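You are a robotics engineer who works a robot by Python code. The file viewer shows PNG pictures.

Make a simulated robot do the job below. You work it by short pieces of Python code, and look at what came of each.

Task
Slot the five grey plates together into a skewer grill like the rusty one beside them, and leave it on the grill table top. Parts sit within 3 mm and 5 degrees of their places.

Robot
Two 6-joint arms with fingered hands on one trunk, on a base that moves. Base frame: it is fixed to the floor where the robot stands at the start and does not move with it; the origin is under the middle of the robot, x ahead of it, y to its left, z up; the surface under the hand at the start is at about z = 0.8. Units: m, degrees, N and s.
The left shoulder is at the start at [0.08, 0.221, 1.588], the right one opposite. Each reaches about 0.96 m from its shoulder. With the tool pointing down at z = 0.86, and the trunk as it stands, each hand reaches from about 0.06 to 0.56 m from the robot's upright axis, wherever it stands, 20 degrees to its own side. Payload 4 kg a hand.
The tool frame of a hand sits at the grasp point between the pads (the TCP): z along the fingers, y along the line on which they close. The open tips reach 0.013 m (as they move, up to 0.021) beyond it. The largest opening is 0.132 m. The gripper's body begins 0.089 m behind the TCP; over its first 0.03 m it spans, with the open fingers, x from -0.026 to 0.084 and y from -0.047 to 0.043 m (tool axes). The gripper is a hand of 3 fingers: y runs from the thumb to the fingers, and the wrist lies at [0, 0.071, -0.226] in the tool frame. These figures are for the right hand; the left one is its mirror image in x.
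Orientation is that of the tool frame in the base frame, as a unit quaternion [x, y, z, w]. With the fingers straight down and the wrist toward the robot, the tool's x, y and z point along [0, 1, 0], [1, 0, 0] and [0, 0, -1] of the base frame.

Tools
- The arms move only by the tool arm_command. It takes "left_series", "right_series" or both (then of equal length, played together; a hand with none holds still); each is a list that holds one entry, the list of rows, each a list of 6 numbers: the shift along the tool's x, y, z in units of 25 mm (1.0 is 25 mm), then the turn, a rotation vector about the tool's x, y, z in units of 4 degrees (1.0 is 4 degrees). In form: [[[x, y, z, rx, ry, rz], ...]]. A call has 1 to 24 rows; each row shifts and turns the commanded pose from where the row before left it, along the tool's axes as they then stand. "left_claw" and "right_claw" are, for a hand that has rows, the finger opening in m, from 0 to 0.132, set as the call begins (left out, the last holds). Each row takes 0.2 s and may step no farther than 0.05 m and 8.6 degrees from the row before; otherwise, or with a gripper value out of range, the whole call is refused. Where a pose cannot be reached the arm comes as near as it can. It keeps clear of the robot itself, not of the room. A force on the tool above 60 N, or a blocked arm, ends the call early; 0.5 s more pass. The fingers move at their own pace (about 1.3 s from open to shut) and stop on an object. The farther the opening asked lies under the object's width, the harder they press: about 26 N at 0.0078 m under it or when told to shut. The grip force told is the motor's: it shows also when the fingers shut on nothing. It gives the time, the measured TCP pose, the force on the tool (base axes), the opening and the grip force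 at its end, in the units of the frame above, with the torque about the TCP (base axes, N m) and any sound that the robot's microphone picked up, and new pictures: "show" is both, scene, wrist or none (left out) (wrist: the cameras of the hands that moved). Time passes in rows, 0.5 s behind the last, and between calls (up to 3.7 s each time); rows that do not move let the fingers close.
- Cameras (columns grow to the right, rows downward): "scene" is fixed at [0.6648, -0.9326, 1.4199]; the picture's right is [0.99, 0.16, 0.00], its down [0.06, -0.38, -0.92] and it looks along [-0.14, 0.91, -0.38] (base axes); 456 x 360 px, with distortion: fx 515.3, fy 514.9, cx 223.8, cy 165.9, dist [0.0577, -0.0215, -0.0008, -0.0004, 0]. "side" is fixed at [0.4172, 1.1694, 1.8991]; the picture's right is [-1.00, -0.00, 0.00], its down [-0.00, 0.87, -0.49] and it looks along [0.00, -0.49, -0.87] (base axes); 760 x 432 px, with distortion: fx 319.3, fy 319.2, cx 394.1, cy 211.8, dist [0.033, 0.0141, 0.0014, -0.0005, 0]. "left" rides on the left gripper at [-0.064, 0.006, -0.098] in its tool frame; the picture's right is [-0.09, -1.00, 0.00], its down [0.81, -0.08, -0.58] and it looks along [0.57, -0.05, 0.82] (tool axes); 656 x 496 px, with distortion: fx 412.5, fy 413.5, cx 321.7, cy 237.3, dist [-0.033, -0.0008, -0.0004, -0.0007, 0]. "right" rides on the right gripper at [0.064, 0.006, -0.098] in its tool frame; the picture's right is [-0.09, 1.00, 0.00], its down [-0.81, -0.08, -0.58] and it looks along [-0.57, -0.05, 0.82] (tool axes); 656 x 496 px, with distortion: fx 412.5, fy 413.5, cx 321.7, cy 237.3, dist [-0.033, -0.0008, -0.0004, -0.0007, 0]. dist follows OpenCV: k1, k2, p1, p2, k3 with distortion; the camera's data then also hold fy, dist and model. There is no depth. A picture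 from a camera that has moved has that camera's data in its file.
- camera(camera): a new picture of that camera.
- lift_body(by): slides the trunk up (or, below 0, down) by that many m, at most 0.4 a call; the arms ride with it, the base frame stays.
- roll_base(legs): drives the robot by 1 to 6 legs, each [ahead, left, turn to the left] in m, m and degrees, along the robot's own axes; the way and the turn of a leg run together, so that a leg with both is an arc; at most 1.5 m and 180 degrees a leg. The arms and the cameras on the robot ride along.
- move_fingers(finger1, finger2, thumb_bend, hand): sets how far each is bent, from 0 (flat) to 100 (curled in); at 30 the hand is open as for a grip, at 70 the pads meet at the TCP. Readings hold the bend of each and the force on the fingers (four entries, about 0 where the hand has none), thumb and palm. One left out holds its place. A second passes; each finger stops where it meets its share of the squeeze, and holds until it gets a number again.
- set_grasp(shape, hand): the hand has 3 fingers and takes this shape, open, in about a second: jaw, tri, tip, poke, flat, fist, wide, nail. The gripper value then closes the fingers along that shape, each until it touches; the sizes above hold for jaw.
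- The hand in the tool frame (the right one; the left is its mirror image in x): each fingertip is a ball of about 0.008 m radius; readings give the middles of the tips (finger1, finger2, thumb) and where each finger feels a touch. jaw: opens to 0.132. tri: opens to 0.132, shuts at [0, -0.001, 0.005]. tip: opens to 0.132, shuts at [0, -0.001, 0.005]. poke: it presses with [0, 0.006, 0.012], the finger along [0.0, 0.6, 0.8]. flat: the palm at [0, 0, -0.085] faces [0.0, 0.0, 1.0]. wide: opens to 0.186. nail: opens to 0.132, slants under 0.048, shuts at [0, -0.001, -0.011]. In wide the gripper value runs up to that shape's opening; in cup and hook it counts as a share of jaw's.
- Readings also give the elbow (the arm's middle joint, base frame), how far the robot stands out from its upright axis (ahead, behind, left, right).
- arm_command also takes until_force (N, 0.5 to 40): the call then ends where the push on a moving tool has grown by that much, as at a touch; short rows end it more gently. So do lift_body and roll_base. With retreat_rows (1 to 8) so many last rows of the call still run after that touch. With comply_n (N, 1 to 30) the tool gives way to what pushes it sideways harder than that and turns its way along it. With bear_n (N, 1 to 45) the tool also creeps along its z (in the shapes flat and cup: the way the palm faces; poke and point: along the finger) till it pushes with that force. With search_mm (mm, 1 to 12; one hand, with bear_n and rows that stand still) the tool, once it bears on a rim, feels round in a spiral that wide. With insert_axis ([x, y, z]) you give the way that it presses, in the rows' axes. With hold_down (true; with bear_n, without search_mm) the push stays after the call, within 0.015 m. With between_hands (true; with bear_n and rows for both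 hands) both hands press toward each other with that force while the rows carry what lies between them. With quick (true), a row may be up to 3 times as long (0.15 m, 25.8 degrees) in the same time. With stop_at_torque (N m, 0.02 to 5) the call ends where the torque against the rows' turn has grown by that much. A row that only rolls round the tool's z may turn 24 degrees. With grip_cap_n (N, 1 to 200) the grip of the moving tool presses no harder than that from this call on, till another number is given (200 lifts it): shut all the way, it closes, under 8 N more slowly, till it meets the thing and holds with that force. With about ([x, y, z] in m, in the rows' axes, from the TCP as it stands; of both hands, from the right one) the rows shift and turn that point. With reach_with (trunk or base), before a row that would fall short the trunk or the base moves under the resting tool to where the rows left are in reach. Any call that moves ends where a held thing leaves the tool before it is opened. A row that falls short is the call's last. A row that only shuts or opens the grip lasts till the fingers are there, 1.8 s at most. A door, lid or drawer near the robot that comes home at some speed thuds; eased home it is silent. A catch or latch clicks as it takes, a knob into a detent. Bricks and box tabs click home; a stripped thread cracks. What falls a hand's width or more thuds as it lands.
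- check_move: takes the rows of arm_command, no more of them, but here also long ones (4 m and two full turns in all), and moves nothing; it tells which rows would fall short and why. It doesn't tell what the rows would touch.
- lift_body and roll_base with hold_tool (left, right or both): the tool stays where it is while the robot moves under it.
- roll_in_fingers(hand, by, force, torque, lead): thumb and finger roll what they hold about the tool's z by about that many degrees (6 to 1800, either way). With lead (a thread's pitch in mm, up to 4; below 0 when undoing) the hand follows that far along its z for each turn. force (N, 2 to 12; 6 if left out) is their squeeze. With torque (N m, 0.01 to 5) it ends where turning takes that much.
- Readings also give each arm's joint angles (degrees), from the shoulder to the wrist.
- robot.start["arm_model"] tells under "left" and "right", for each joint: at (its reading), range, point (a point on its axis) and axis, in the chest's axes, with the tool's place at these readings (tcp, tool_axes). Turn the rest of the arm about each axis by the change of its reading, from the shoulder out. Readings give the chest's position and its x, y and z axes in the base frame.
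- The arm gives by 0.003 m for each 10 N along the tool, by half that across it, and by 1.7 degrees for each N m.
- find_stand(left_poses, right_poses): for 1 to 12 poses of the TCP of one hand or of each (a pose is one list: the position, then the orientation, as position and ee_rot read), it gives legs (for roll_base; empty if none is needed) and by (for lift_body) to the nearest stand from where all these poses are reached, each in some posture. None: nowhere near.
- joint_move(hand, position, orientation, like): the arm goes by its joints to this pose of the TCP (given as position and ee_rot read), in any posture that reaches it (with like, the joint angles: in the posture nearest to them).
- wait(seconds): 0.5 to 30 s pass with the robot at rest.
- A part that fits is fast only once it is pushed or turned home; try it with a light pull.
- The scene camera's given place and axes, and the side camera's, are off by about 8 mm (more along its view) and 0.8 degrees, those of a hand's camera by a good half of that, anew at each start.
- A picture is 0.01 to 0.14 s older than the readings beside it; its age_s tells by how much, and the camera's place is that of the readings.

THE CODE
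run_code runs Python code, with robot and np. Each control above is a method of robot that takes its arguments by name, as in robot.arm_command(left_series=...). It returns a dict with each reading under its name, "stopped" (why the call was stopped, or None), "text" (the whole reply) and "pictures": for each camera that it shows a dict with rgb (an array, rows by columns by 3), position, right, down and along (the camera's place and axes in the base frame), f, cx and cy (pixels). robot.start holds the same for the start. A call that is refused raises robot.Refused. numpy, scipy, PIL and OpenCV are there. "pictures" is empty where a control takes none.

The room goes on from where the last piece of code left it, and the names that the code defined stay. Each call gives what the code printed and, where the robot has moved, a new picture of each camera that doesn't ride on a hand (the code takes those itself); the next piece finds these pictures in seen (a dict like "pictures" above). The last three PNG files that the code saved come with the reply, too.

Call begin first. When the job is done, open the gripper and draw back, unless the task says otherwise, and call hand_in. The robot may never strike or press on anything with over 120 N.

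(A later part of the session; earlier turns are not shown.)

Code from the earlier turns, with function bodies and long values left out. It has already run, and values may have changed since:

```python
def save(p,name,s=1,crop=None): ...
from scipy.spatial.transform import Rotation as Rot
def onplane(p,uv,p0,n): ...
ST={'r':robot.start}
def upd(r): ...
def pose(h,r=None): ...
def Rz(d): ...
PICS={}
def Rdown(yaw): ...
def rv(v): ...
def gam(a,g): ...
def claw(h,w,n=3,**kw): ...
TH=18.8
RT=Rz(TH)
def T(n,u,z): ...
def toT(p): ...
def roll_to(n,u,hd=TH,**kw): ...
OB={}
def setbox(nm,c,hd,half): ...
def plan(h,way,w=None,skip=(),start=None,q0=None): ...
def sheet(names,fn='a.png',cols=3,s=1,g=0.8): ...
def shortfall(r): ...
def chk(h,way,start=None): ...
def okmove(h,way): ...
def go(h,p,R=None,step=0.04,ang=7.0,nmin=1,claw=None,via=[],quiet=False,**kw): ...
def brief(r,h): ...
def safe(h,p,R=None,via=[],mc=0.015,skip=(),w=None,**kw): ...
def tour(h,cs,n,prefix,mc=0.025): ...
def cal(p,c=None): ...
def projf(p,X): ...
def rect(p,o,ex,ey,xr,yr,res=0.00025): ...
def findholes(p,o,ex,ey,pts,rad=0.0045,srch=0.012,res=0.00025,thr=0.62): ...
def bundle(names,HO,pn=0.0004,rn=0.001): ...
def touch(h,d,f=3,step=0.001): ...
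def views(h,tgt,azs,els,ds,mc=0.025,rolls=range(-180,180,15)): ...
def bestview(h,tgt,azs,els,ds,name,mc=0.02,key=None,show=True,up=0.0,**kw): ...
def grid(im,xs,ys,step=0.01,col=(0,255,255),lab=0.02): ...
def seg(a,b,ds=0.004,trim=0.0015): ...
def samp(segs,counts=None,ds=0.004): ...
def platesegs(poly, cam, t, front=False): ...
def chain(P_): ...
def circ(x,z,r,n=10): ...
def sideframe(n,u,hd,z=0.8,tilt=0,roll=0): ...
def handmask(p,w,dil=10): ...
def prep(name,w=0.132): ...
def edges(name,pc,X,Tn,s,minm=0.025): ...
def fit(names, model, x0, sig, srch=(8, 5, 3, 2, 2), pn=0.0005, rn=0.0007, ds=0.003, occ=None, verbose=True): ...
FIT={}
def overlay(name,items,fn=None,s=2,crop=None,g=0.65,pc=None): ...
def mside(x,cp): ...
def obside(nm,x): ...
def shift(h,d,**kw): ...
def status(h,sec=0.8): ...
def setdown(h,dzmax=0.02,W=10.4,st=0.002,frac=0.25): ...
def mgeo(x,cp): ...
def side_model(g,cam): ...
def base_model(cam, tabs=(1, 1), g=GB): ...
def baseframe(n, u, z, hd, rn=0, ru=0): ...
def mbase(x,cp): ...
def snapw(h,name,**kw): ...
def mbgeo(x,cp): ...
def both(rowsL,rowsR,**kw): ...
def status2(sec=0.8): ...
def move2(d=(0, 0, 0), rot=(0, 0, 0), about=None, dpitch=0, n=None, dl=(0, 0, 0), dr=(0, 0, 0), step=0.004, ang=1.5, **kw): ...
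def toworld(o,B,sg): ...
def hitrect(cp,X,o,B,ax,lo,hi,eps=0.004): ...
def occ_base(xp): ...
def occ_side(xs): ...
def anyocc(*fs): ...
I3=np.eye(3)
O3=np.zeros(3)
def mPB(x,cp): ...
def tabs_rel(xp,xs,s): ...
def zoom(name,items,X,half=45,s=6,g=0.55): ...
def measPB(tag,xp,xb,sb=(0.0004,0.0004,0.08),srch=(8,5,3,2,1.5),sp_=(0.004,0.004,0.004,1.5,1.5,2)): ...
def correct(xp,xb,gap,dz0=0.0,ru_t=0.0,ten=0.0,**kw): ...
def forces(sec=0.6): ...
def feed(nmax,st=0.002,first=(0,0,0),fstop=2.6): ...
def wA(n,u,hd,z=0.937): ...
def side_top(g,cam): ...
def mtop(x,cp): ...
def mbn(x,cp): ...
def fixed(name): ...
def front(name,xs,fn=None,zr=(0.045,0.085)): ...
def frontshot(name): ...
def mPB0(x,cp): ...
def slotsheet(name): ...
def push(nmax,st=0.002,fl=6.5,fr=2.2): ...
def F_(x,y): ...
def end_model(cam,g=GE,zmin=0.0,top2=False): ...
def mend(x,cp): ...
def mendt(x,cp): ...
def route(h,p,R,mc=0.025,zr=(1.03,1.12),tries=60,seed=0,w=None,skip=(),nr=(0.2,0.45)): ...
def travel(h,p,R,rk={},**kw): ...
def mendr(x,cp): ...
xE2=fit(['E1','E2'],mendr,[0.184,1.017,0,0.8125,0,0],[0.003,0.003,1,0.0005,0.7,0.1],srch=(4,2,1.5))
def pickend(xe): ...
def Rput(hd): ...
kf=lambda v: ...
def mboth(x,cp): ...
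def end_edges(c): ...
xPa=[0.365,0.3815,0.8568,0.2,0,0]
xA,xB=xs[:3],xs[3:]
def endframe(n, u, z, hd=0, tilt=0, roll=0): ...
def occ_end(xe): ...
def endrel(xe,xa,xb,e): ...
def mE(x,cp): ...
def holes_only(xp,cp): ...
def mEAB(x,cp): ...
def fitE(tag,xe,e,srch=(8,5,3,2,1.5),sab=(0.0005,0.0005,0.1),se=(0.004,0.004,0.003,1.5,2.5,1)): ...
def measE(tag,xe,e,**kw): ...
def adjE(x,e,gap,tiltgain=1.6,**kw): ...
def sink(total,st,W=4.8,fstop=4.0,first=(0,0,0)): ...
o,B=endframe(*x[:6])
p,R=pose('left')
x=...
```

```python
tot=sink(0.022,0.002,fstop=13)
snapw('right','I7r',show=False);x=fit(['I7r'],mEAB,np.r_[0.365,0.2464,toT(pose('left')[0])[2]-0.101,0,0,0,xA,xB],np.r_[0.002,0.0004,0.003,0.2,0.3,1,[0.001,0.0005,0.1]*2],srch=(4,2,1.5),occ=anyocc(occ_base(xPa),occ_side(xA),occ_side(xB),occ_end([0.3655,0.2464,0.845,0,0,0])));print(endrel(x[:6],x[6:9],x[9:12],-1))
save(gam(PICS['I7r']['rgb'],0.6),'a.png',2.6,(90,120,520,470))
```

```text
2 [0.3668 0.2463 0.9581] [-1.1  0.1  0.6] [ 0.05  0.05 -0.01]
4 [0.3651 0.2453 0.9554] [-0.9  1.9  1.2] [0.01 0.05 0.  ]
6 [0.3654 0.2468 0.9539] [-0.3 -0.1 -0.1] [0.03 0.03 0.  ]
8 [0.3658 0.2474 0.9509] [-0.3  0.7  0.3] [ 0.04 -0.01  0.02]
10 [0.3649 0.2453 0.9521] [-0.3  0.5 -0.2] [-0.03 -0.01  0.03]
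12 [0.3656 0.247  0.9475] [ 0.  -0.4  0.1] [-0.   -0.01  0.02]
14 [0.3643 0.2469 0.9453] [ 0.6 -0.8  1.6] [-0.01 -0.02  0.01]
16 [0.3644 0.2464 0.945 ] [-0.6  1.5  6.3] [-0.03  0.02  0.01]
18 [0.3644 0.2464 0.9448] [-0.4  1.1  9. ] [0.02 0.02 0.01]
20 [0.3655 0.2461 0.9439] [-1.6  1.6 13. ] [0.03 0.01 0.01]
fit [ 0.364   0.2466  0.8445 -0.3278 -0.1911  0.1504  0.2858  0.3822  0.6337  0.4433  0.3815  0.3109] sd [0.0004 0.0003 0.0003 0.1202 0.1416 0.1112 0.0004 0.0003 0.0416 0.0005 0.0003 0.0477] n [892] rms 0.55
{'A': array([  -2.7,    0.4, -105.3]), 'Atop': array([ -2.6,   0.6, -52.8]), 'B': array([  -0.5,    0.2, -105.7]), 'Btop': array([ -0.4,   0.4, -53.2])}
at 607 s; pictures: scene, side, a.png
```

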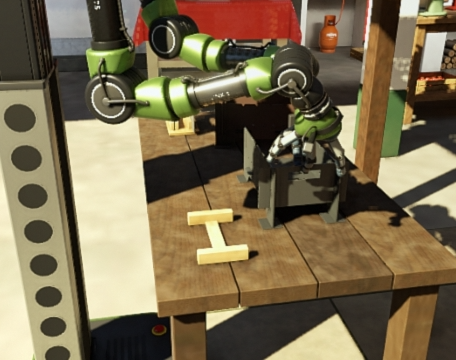

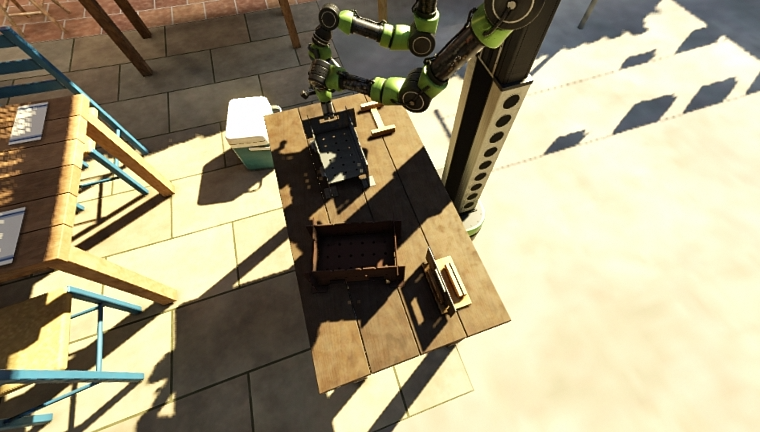

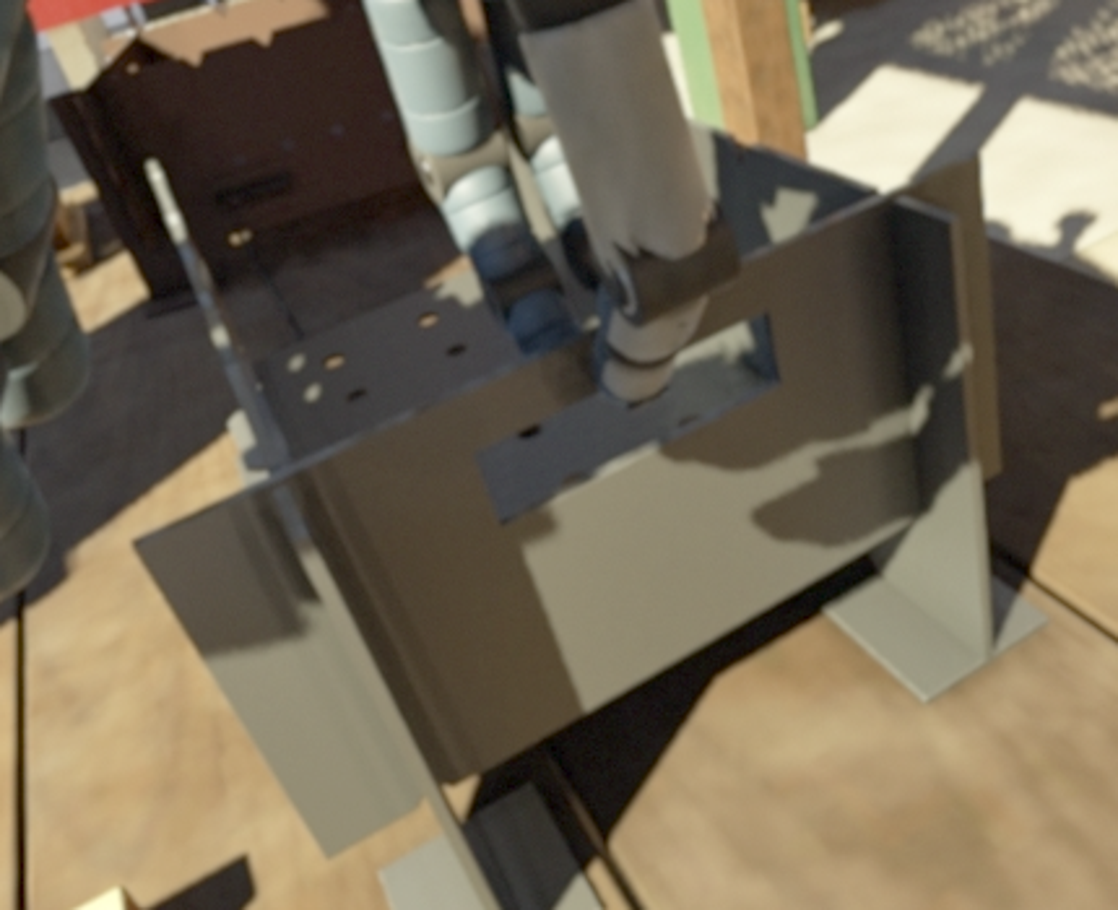

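```python
shift('left',[0,0,0.004],step=0.002);status('left')
claw('left',0.012,4);claw('left',0.04,4);shift('left',[0,0,0.06],step=0.01)
setbox('E1',T(0.365,0.2464,0.8975),TH,(0.111,0.002,0.053))
shift('left',[0,0.05,0.03],step=0.02,claw=0.132)
kl=lambda v:0.2*min(abs(v[3][2]),180-abs(v[3][2]))+0.5*np.degrees(Rot.from_matrix(v[1]@pose('left')[1].T).magnitude())
bestview('left',T(0.365,0.47,0.93),[TH+90,TH+75,TH+105],[50,60,70],[0.24,0.27],'J1',key=kl,show=False)
bestview('left',T(0.365,0.48,0.92),[TH,TH+20,TH+180,TH+160],[55,65],[0.26],'J2',key=kl,show=False)
def mAB(x,cp): return O3,I3,mboth(x[:6],cp)[2]+holes_only([x[6],x[7],0.8568,x[8],0,0],cp)
nm=[n for n in('J1','J2') if n in PICS]
xs=fit(nm,mAB,np.r_[xA,xB,0.365,0.3818,0.25],[0.002,0.002,0.5]*3,srch=(5,3,2,1.5),occ=anyocc(occ_base(xPa),occ_side(xA),occ_side(xB),occ_end([0.365,0.2464,0.845,0,0,0])))
for n,f in zip(nm,'ab'): overlay(n,[(mAB,xs)],f+'.png',s=1.8)
```

```text
left T [0.3655 0.2465 0.9443] z [ 0.036  0.079 -0.996] y [0.017 0.997 0.08 ] meanF [-0.84  0.1   0.6 ] M [0.05 0.03 0.  ] w 0.0 g 25.6 ff [13.6, 12.9, 0.0, 0.0, 26.1, 0.0] touch [[-0.012, 0.0022, 0.0041], [0.011, 0.001, 0.0042], [-0.0002, -0.0009, 0.0036]] []
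J1 (93.8, 70, -135, 0.24)
J2 (38.8, 65, -180, 0.26)
fit [ 0.2864  0.3807 -0.1144  0.4456  0.3811  0.2262  0.3662  0.3808  0.0902] sd [0.0004 0.0004 0.0409 0.0004 0.0004 0.0343 0.0004 0.0004 0.0572] n [966, 854] rms 0.42
at 620 s; pictures: scene, side, a.png, b.png
```

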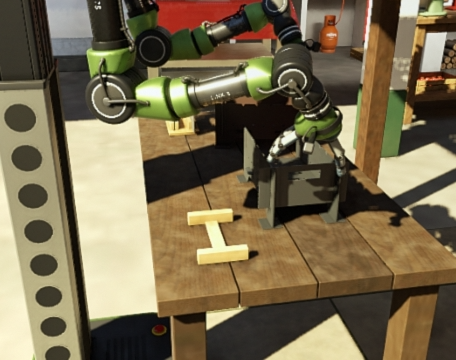

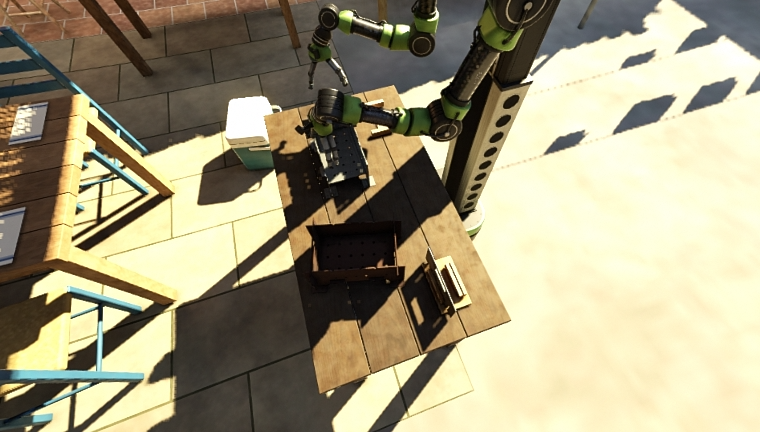

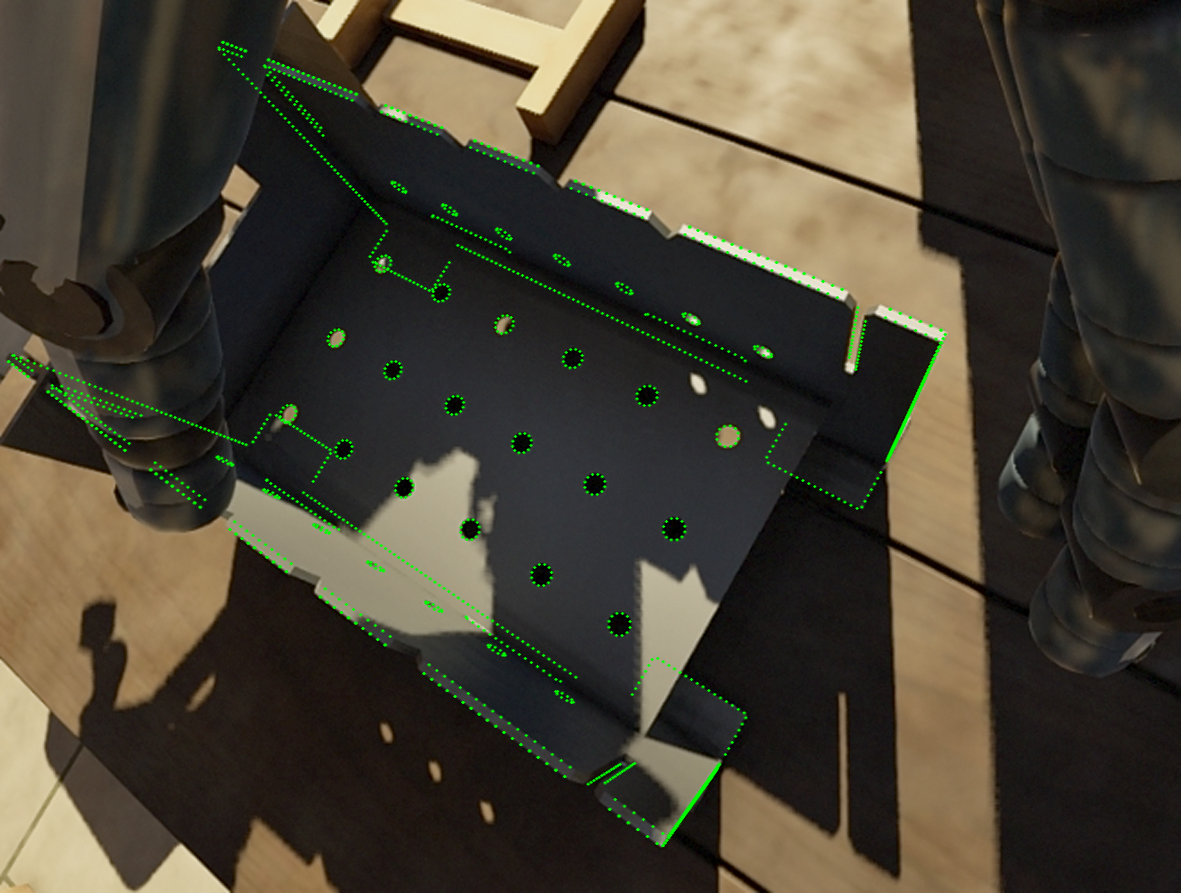

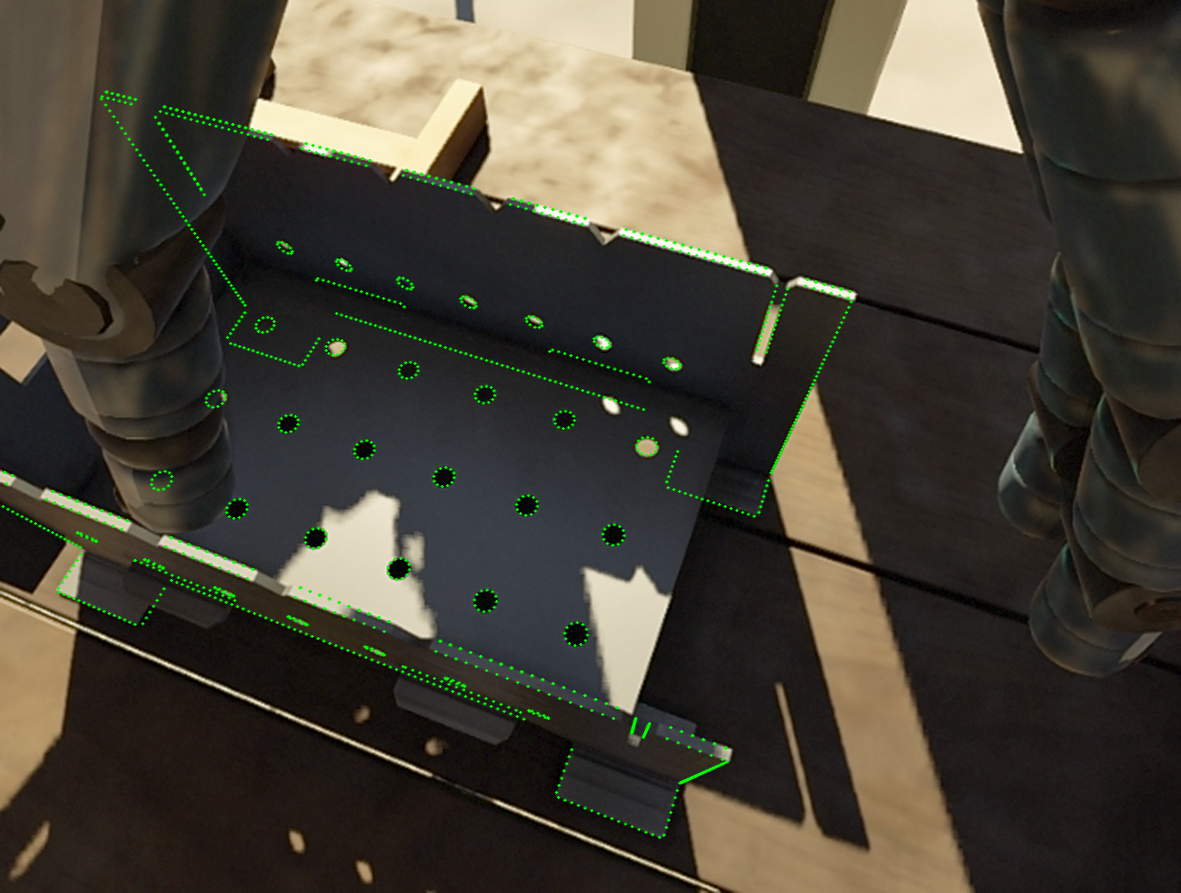

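```python
xA,xB=xs[:3],xs[3:6];obside('A',xA);obside('B',xB);xPa=[0.3662,0.3808,0.8568,0.1,0,0]
travel('left',T(0.15,1.04,1.0),Rdown(TH+195));upd(robot.wait(seconds=0.5));snapw('left','E5',show=False)
overlay('E5',[(mendr,xE2)],'a.png',s=1.5,pc=cal('E5'))
xE2n=fit(['E5'],mendr,xE2,[0.003,0.003,1,0.0003,0.5,0.1],srch=(6,4,2,1.5));print(xE2)
```

```text
route [] 27 (0.042987467489342644, 'model:8')
fit [ 0.1858  1.0167 -0.0958  0.8124  0.1734  0.0226] sd [0.0006 0.0006 0.0636 0.0003 0.1384 0.0944] n [221] rms 0.37
[ 0.1845  1.0172  0.0703  0.8125  0.1009 -0.0254]
at 625 s; pictures: scene, side, a.png
```

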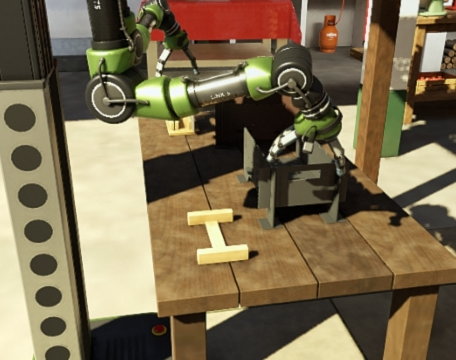

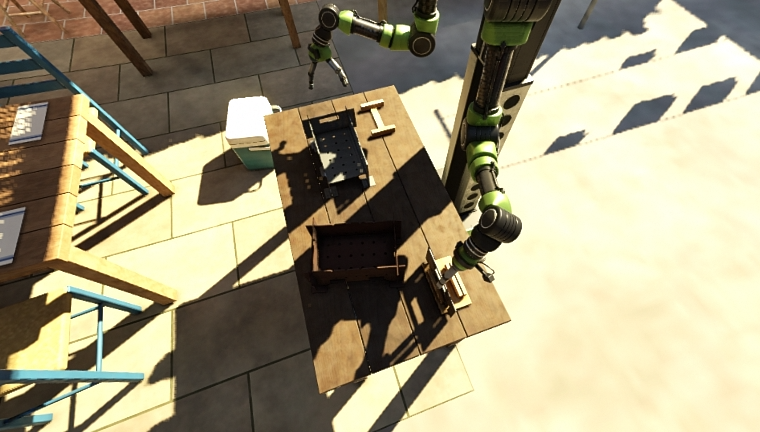

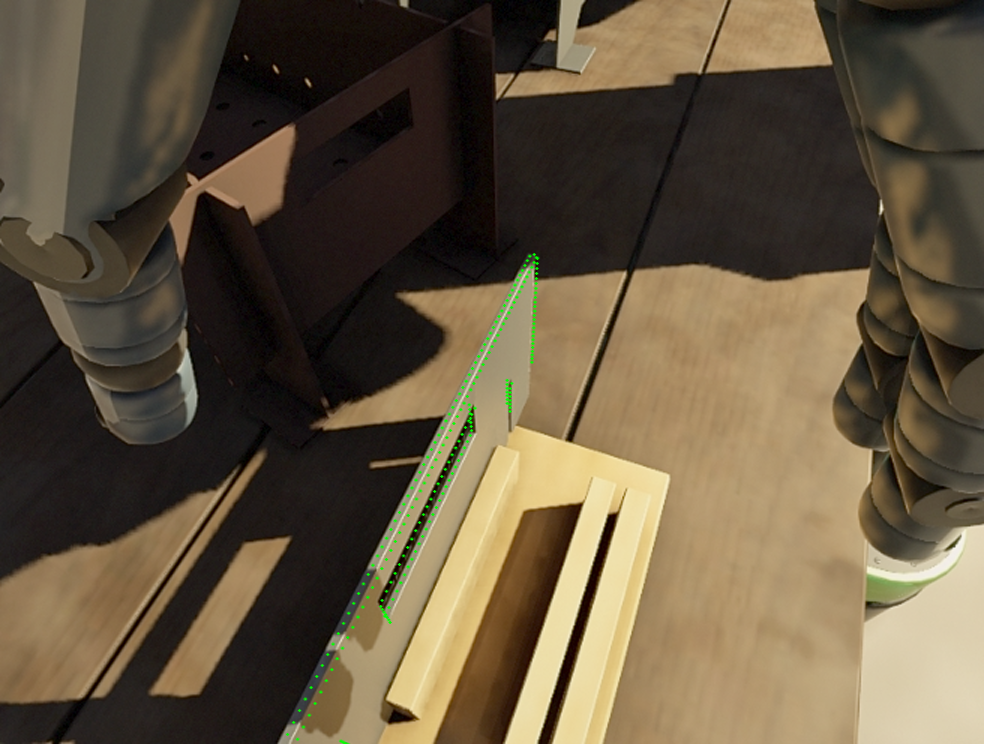

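```python
xE2=(xE2+xE2n)/2
pg,gR=pickend(xE2)
claw('left',0.011,4);claw('left',0.0,6);status('left')
shift('left',[0,0,0.01],step=0.002);status('left')
shift('left',[0,0,0.035],step=0.004,until_force=6);r=status('left')
OB.pop('ends')
if -6<r['left_mean force'][2]<-3.5:
    p,R=pose('left');go('left',T(0.17,1.017,1.085),R,step=0.015,quiet=True)
    kf=lambda v:v[3][1]+0.5*min(abs(v[3][2]),180-abs(v[3][2]))+0.2*np.degrees(Rot.from_matrix(v[1]@pose('right')[1].T).magnitude())
    bestview('right',T(0.366,0.516,0.945),[TH-90,TH-100,TH-110],[32,38,45],[0.26],'K0',key=kf,mc=0.022)
    way=[(T(0.33,0.85,1.09),Rz(-40)@R),(T(0.366,0.60,1.08),Rput(-0.6)),(T(0.3659,0.5164,1.07),Rput(-0.6))]
    print(plan('left',way),okmove('left',way),toT(pose('right')[0]))
```

```text
left T [0.1856 1.018  0.9115] z [-0.101  0.004 -0.995] y [-0.995 -0.001  0.101] F [ 0.  -0.2  0.6] M [ 0.02  0.02 -0.01] w 0.0247 g 0.0 q [62, 6, 87, 30, -77, 115] 
   err [-0.4  0.9 -1.9] [ 0.27 -0.12  0.03]
left T [0.1862 1.0172 0.915 ] z [-0.103  0.003 -0.995] y [-0.995 -0.001  0.103] F [-0.1 -0.5 -0.7] M [0.04 0.03 0.  ] w 0.0247 g 0.0 q [62, 6, 87, 30, -78, 116] 
   err [0.5 0.3 1.6] [ 0.18 -0.05  0.04]
left T [0.1868 1.0159 0.9149] z [-0.104  0.001 -0.995] y [-0.995 -0.001  0.104] meanF [-0.37  0.12 -2.18] M [0.03 0.02 0.01] w 0.0003 g 25.7 ff [12.4, 10.4, 0.1, 0.0, 22.5, 0.0] touch [[-0.0119, 0.0011, 0.0053], [0.0127, 0.0016, 0.0039], [-0.0001, -0.0003, 0.003]] []
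left T [0.1866 1.0176 0.9254] z [-0.104  0.001 -0.995] y [-0.995 -0.001  0.104] meanF [-0.03 -0.08 -4.73] M [-0.02 -0.02  0.  ] w 0.0002 g 25.7 ff [11.8, 11.2, 0.0, 0.0, 22.7, 0.0] touch [[-0.0115, 0.0023, 0.0054], [0.0124, 0.0009, 0.0036], [0.0003, -0.0003, 0.0044]] []
left T [0.1858 1.0168 0.96  ] z [-0.103  0.003 -0.995] y [-0.995 -0.001  0.103] meanF [ 0.14 -0.1  -4.32] M [ 0.   -0.02  0.04] w 0.0003 g 25.8 ff [12.1, 12.2, 0.0, 0.1, 24.3, 0.1] touch [[-0.0115, 0.001, 0.0054], [0.0115, 0.0009, 0.0043], [-0.0006, -0.0018, 0.0034]] []
K0 (-91.2, 32, -180, 0.26)
(-0.20699601280168167, np.float64(2.6594589182648747), (0.08007717479748448, 'other'), array([ -10.2397,   12.2184,    0.    ,  105.7858,   35.4723, -107.8668,  113.9032])) (True, 'every row is in reach\nleft fingertips at the last pose, as now bent (base frame): [[0.612, 0.461, 1.068], [0.59, 0.453, 1.069], [0.605, 0.445, 1.069]]') [0.319  0.3996 1.0178]
at 647 s; pictures: scene, side, K0.png
```

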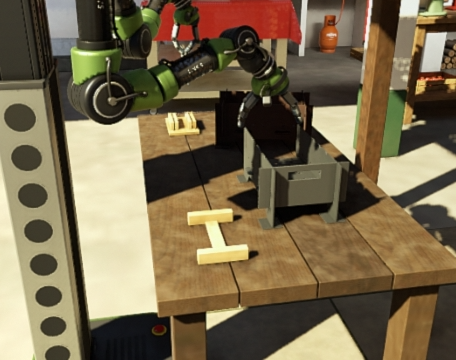

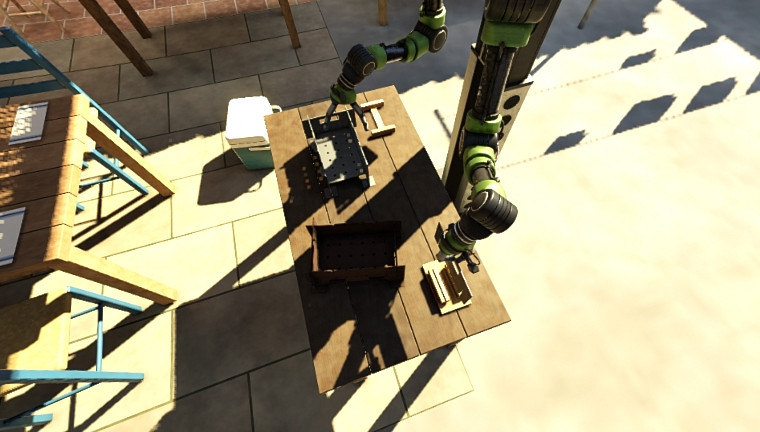

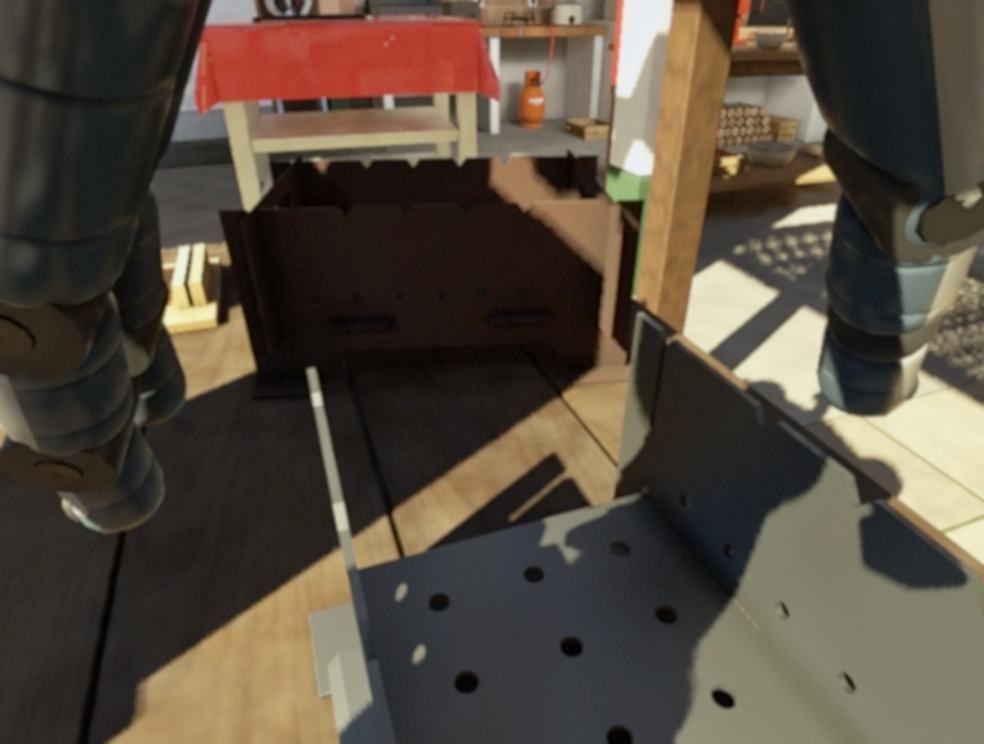

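```python
way=[(T(0.37,0.85,1.085),Rz(-40)@R),(T(0.41,0.62,1.08),Rput(-0.6)),(T(0.3659,0.5164,1.07),Rput(-0.6))]
r=safe('left',*way[-1],via=way[:-1],step=0.015,ang=3,until_force=6)
x=measE('K1',[0.366,0.5175,0.9685,0.2,0.6,0],1,srch=(10,6,4,2,1.5))
```

```text
Traceback (most recent call last):
  File "code93", line 3, in <module>
    r=safe('left',*way[-1],via=way[:-1],step=0.015,ang=3,until_force=6)
  File "code23", line 26, in safe
    if mm<1.5 or j>25 or cl[0]<mc: raise RuntimeError(f'unsafe {h}: margin {mm:.1f} jump {j:.1f} clear {cl} q {q}')
                                   ^^^^^^^^^^^^^^^^^^^^^^^^^^^^^^^^^^^^^^^^^^^^^^^^^^^^^^^^^^^^^^^^^^^^^^^^^^^^^^^^
RuntimeError: unsafe left: margin 0.6 jump 2.8 clear (0.08007717479748448, 'other') q [ -10.2397   12.2184    0.      105.7858   35.4723 -107.8668  113.9032]
at 647 s; pictures: none, as the robot has not moved
```

```python
print(ST['r']['trunk travel left (down, up)'],ST['r']['left_joint angles'])
r=upd(robot.lift_body(by=0.035,hold_tool='both'));brief(r,'left');brief(r,'right')
print(plan('left',way))
r=safe('left',*way[-1],via=way[:-1],step=0.015,ang=3,until_force=6)
x=measE('K1',[0.366,0.5175,0.9685,0.2,0.6,0],1,srch=(10,6,4,2,1.5))
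```

```text
[-0.786, 0.054] [63.8, 10.1, 0.0, 111.4, 31.1, -102.6, 128.3]
left T [0.1711 1.0173 1.0827] z [-0.105 -0.001 -0.995] y [-0.994 -0.003  0.105] F [ 0.7 -0.9 -5.2] M [ 0.02 -0.02 -0.03] w 0.0004 g 25.9 q [64, 8, 108, 30, -98, 126] 
   left_touch [[-0.0118, 0.0007, 0.005], [0.0119, 0.0012, 0.0039], [0.0006, -0.002, 0.0045]]
right T [0.32   0.4012 1.0152] z [ 0.135  0.362 -0.922] y [-0.965  0.261 -0.039] F [ 0.4 -0.   0.5] M [-0.02 -0.02 -0.02] w 0.132 g 0.0 q [-25, -10, 112, -15, -57, -128] 
   left_touch [[-0.0118, 0.0007, 0.005], [0.0119, 0.0012, 0.0039], [0.0006, -0.002, 0.0045]]
(4.791935112666522, np.float64(2.8587197232832438), (0.07813802562961185, 'other'), array([ -10.3266,   10.6423,    0.    ,  101.9932,   34.5957, -103.425 ,  110.7743]))
left T [0.3626 0.5159 1.0729] z [-0.004  0.104 -0.995] y [0.016 0.994 0.104] F [-0.2  0.6 -4.8] M [ 0.02 -0.02  0.  ] w 0.0003 g 25.3 q [-11, 10, 104, 35, -104, 112] 
   left_touch [[-0.0111, 0.0, 0.004], [0.0126, 0.0009, 0.0043], [-0.0001, -0.0026, 0.0047]]
   err [-3.  -1.6  2.9] [-0.13  0.31 -0.31]
fit [ 0.3659  0.5146  0.9707 -0.7924 -0.674   1.8076  0.2863  0.3816  0.0037  0.4454  0.3813  0.1537] sd [0.0003 0.0003 0.0002 0.0661 0.0972 0.0654 0.0003 0.0003 0.047  0.0003 0.0003 0.0618] n [709, 401] rms 0.51
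{'A': array([ 0.2, -1.3, 23.2]), 'Atop': array([ 1.8, -0.7, 75.7]), 'B': array([ 0.2, -3.3, 18.2]), 'Btop': array([ 1.9, -2.7, 70.7])}
at 675 s; pictures: scene, side, a.png, b.png
```

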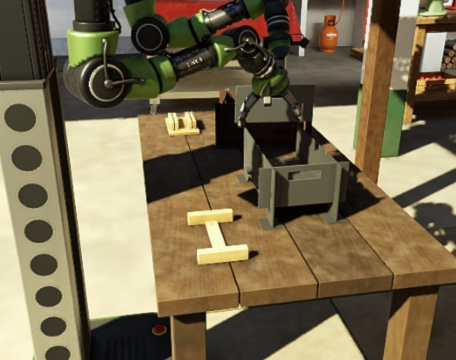

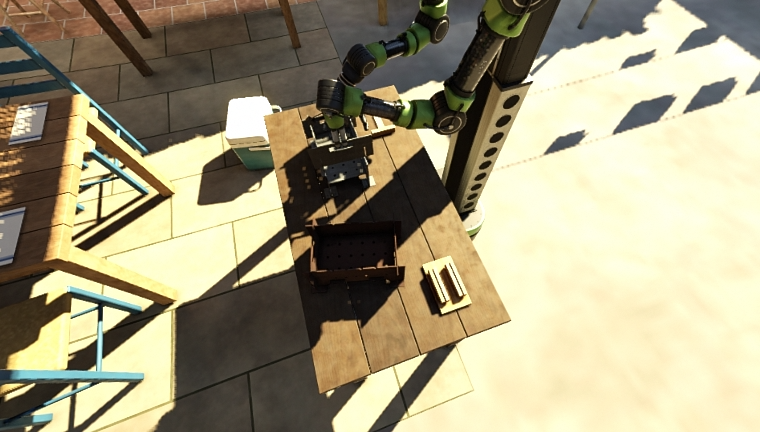

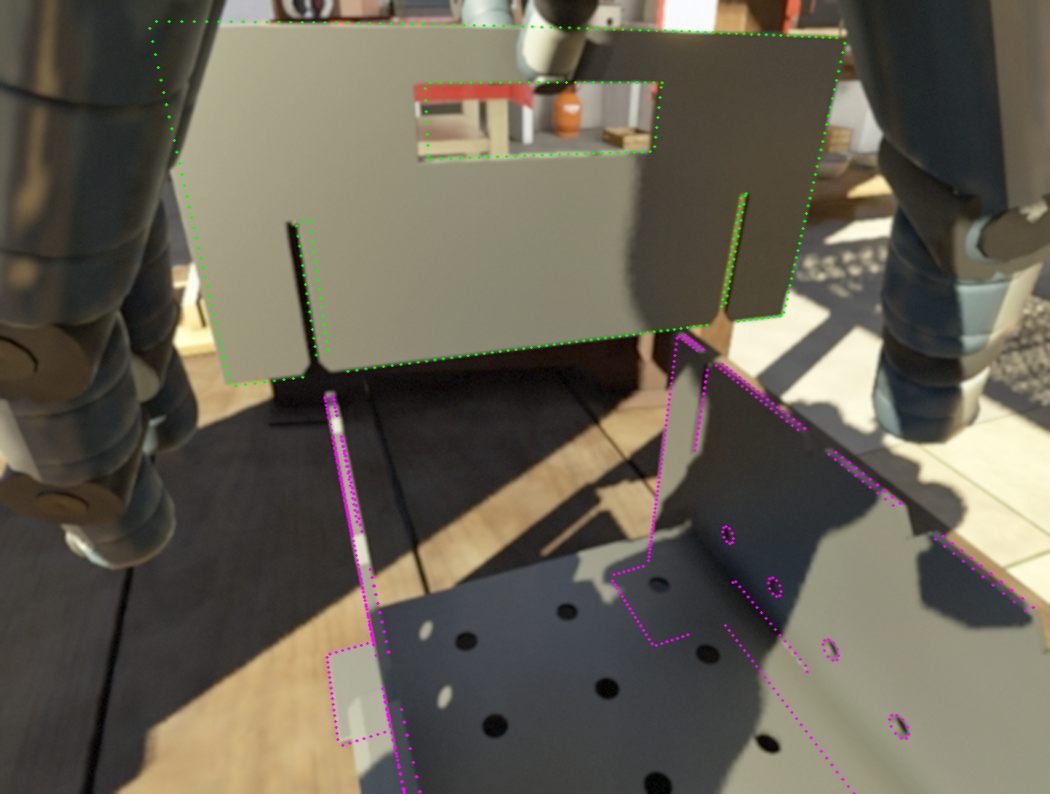

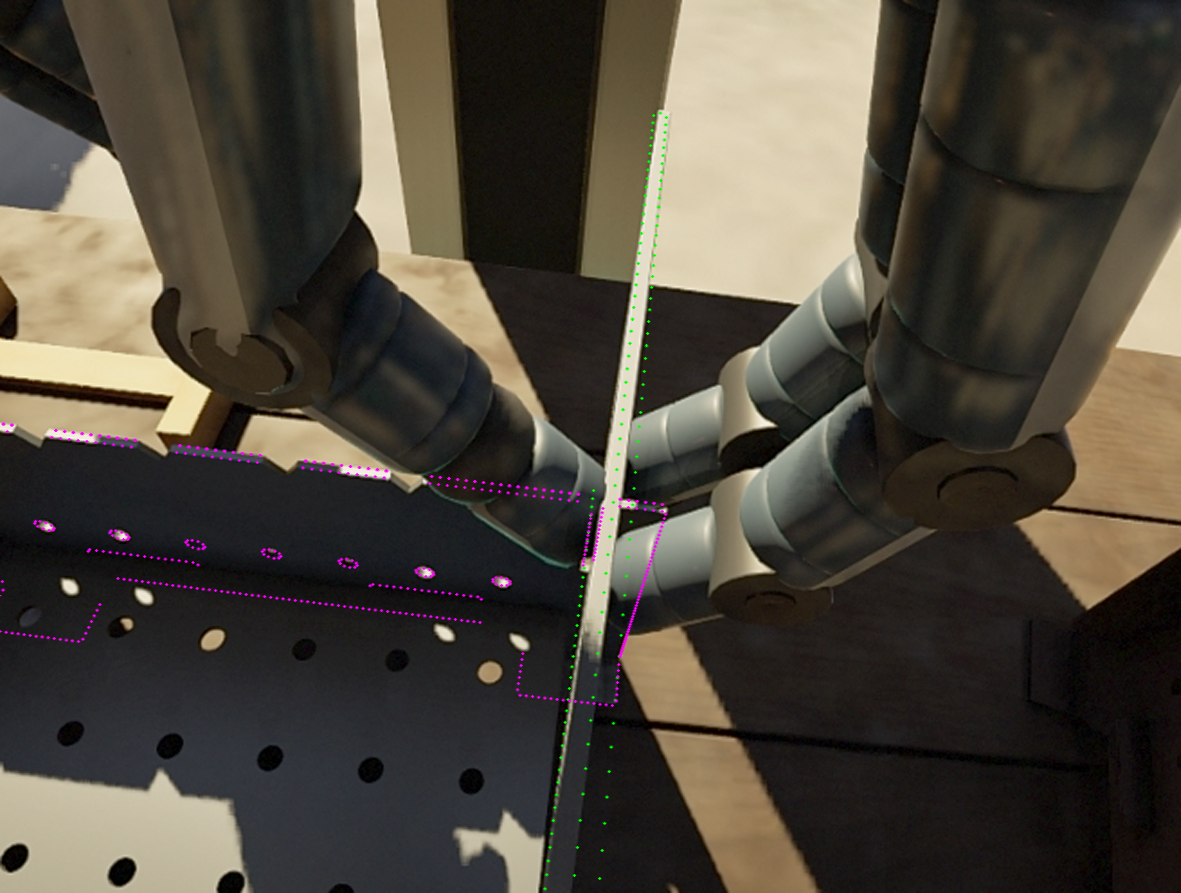

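```python
Kr=FIT['K1r']
def V(x,y,s=1.6): return ((x+.5)/s-.5,(y+.5)/s-.5)
for nm_,uv in dict(slotAtop=(292,222),slotBtop=(744,193),hTL=(414,84),hTR=(658,83),BL=(226,383),BR=(783,315)).items(): print(nm_,toT(onplane(Kr,V(*uv),T(0.366,0.513,0),RT@Rz(-1.8)@[0,1,0])))
x=fitE('K1',[0.3632,0.5140,0.971,-1.9,0.0,1.3],1,srch=(6,4,3,2,1.5))
```

```text
slotAtop [0.285  0.5155 1.0252]
slotBtop [0.4445 0.5105 1.0214]
hTL [0.3255 0.5143 1.0617]
hTR [0.4047 0.5118 1.0595]
BL [0.2546 0.5165 0.9747]
BR [0.4742 0.5096 0.9684]
fit [ 0.3623  0.5149  0.9671 -2.4408  0.6773  1.8247  0.2862  0.3808 -0.0566  0.4455  0.3815  0.3127] sd [0.0003 0.0003 0.0001 0.0568 0.0701 0.0709 0.0003 0.0003 0.047  0.0003 0.0003 0.0624] n [614, 421] rms 0.49
{'A': array([-3.5,  2. , 19.6]), 'Atop': array([-1.8,  1.3, 72.1]), 'B': array([-3.1, -5.4, 14.5]), 'Btop': array([-1.4, -6.1, 67. ])}
at 675 s; pictures: a.png, b.png
```

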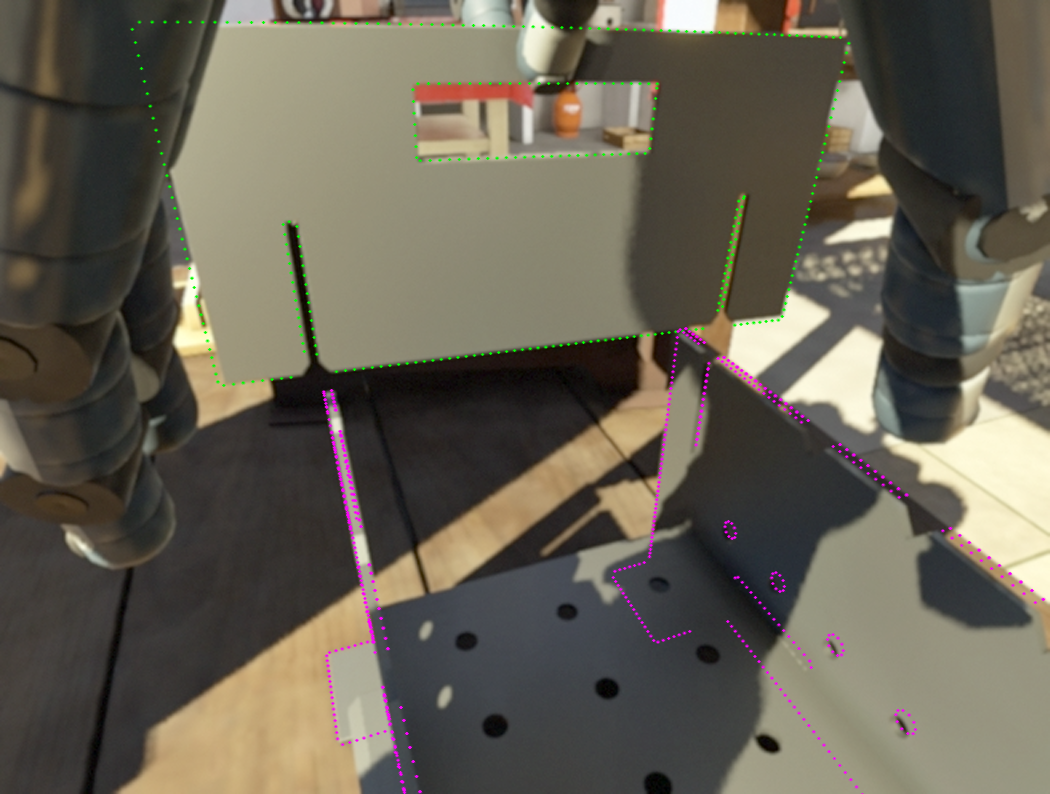

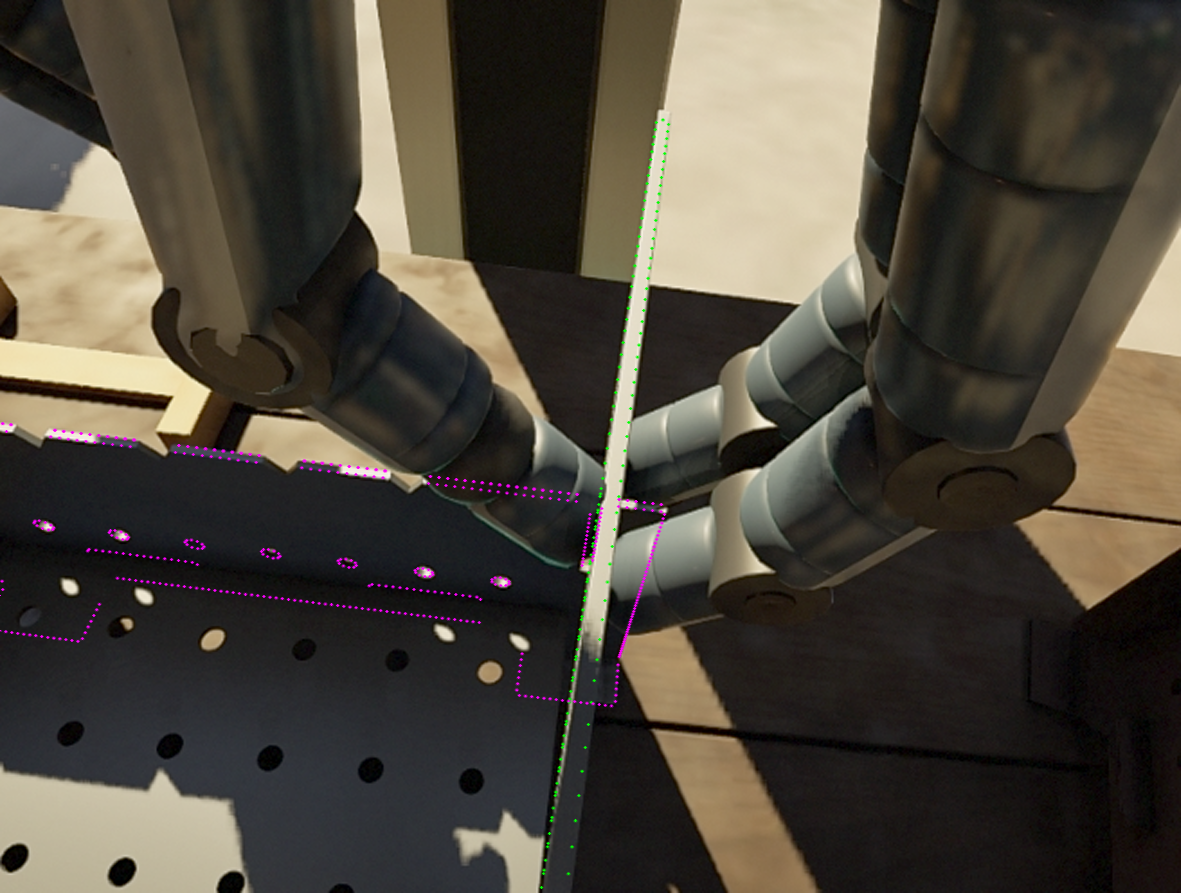

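```python
import inspect
status('left')
x0=x.copy();x0[2]=0.970;x0[0]=0.363
xe=adjE(x0,1,0.012)
status('left')
x=measE('K2',xe,1,srch=(6,4,3,2,1.5))
```

```text
left T [0.3627 0.5159 1.0729] z [-0.004  0.104 -0.995] y [0.016 0.994 0.104] meanF [-0.01 -0.31 -4.77] M [0.01 0.02 0.03] w 0.0003 g 25.9 ff [12.3, 11.2, 0.1, 0.0, 23.6, 0.0] touch [[-0.0107, 0.0004, 0.0039], [0.0118, 0.0013, 0.0041], [0.0007, -0.0017, 0.0044]] []
move [-0.6  2.9 -8. ] 2.67 -0.68 -1.8
left T [0.3636 0.5185 1.0643] z [ 0.031  0.088 -0.996] y [-0.035  0.996  0.087] meanF [ 0.05 -0.01 -4.95] M [-0.04  0.01  0.01] w 0.0003 g 26.0 ff [12.4, 11.2, 0.0, 0.1, 23.5, 0.1] touch [[-0.0106, 0.0016, 0.0047], [0.0121, 0.0011, 0.0041], [-0.0004, -0.0021, 0.003]] []
fit [ 0.3662  0.5167  0.9581  0.5236 -0.4083 -0.3367  0.286   0.3807 -0.0583  0.4457  0.3818  0.2907] sd [0.0003 0.0003 0.0002 0.0569 0.071  0.1023 0.0003 0.0003 0.0481 0.0003 0.0003 0.0634] n [542, 425] rms 0.5
{'A': array([ 0.5, -0.2,  7.7]), 'Atop': array([ 0.2,  0.2, 60.2]), 'B': array([0.7, 0.1, 8.6]), 'Btop': array([ 0.4,  0.5, 61.1])}
at 679 s; pictures: scene, side, a.png, b.png
```

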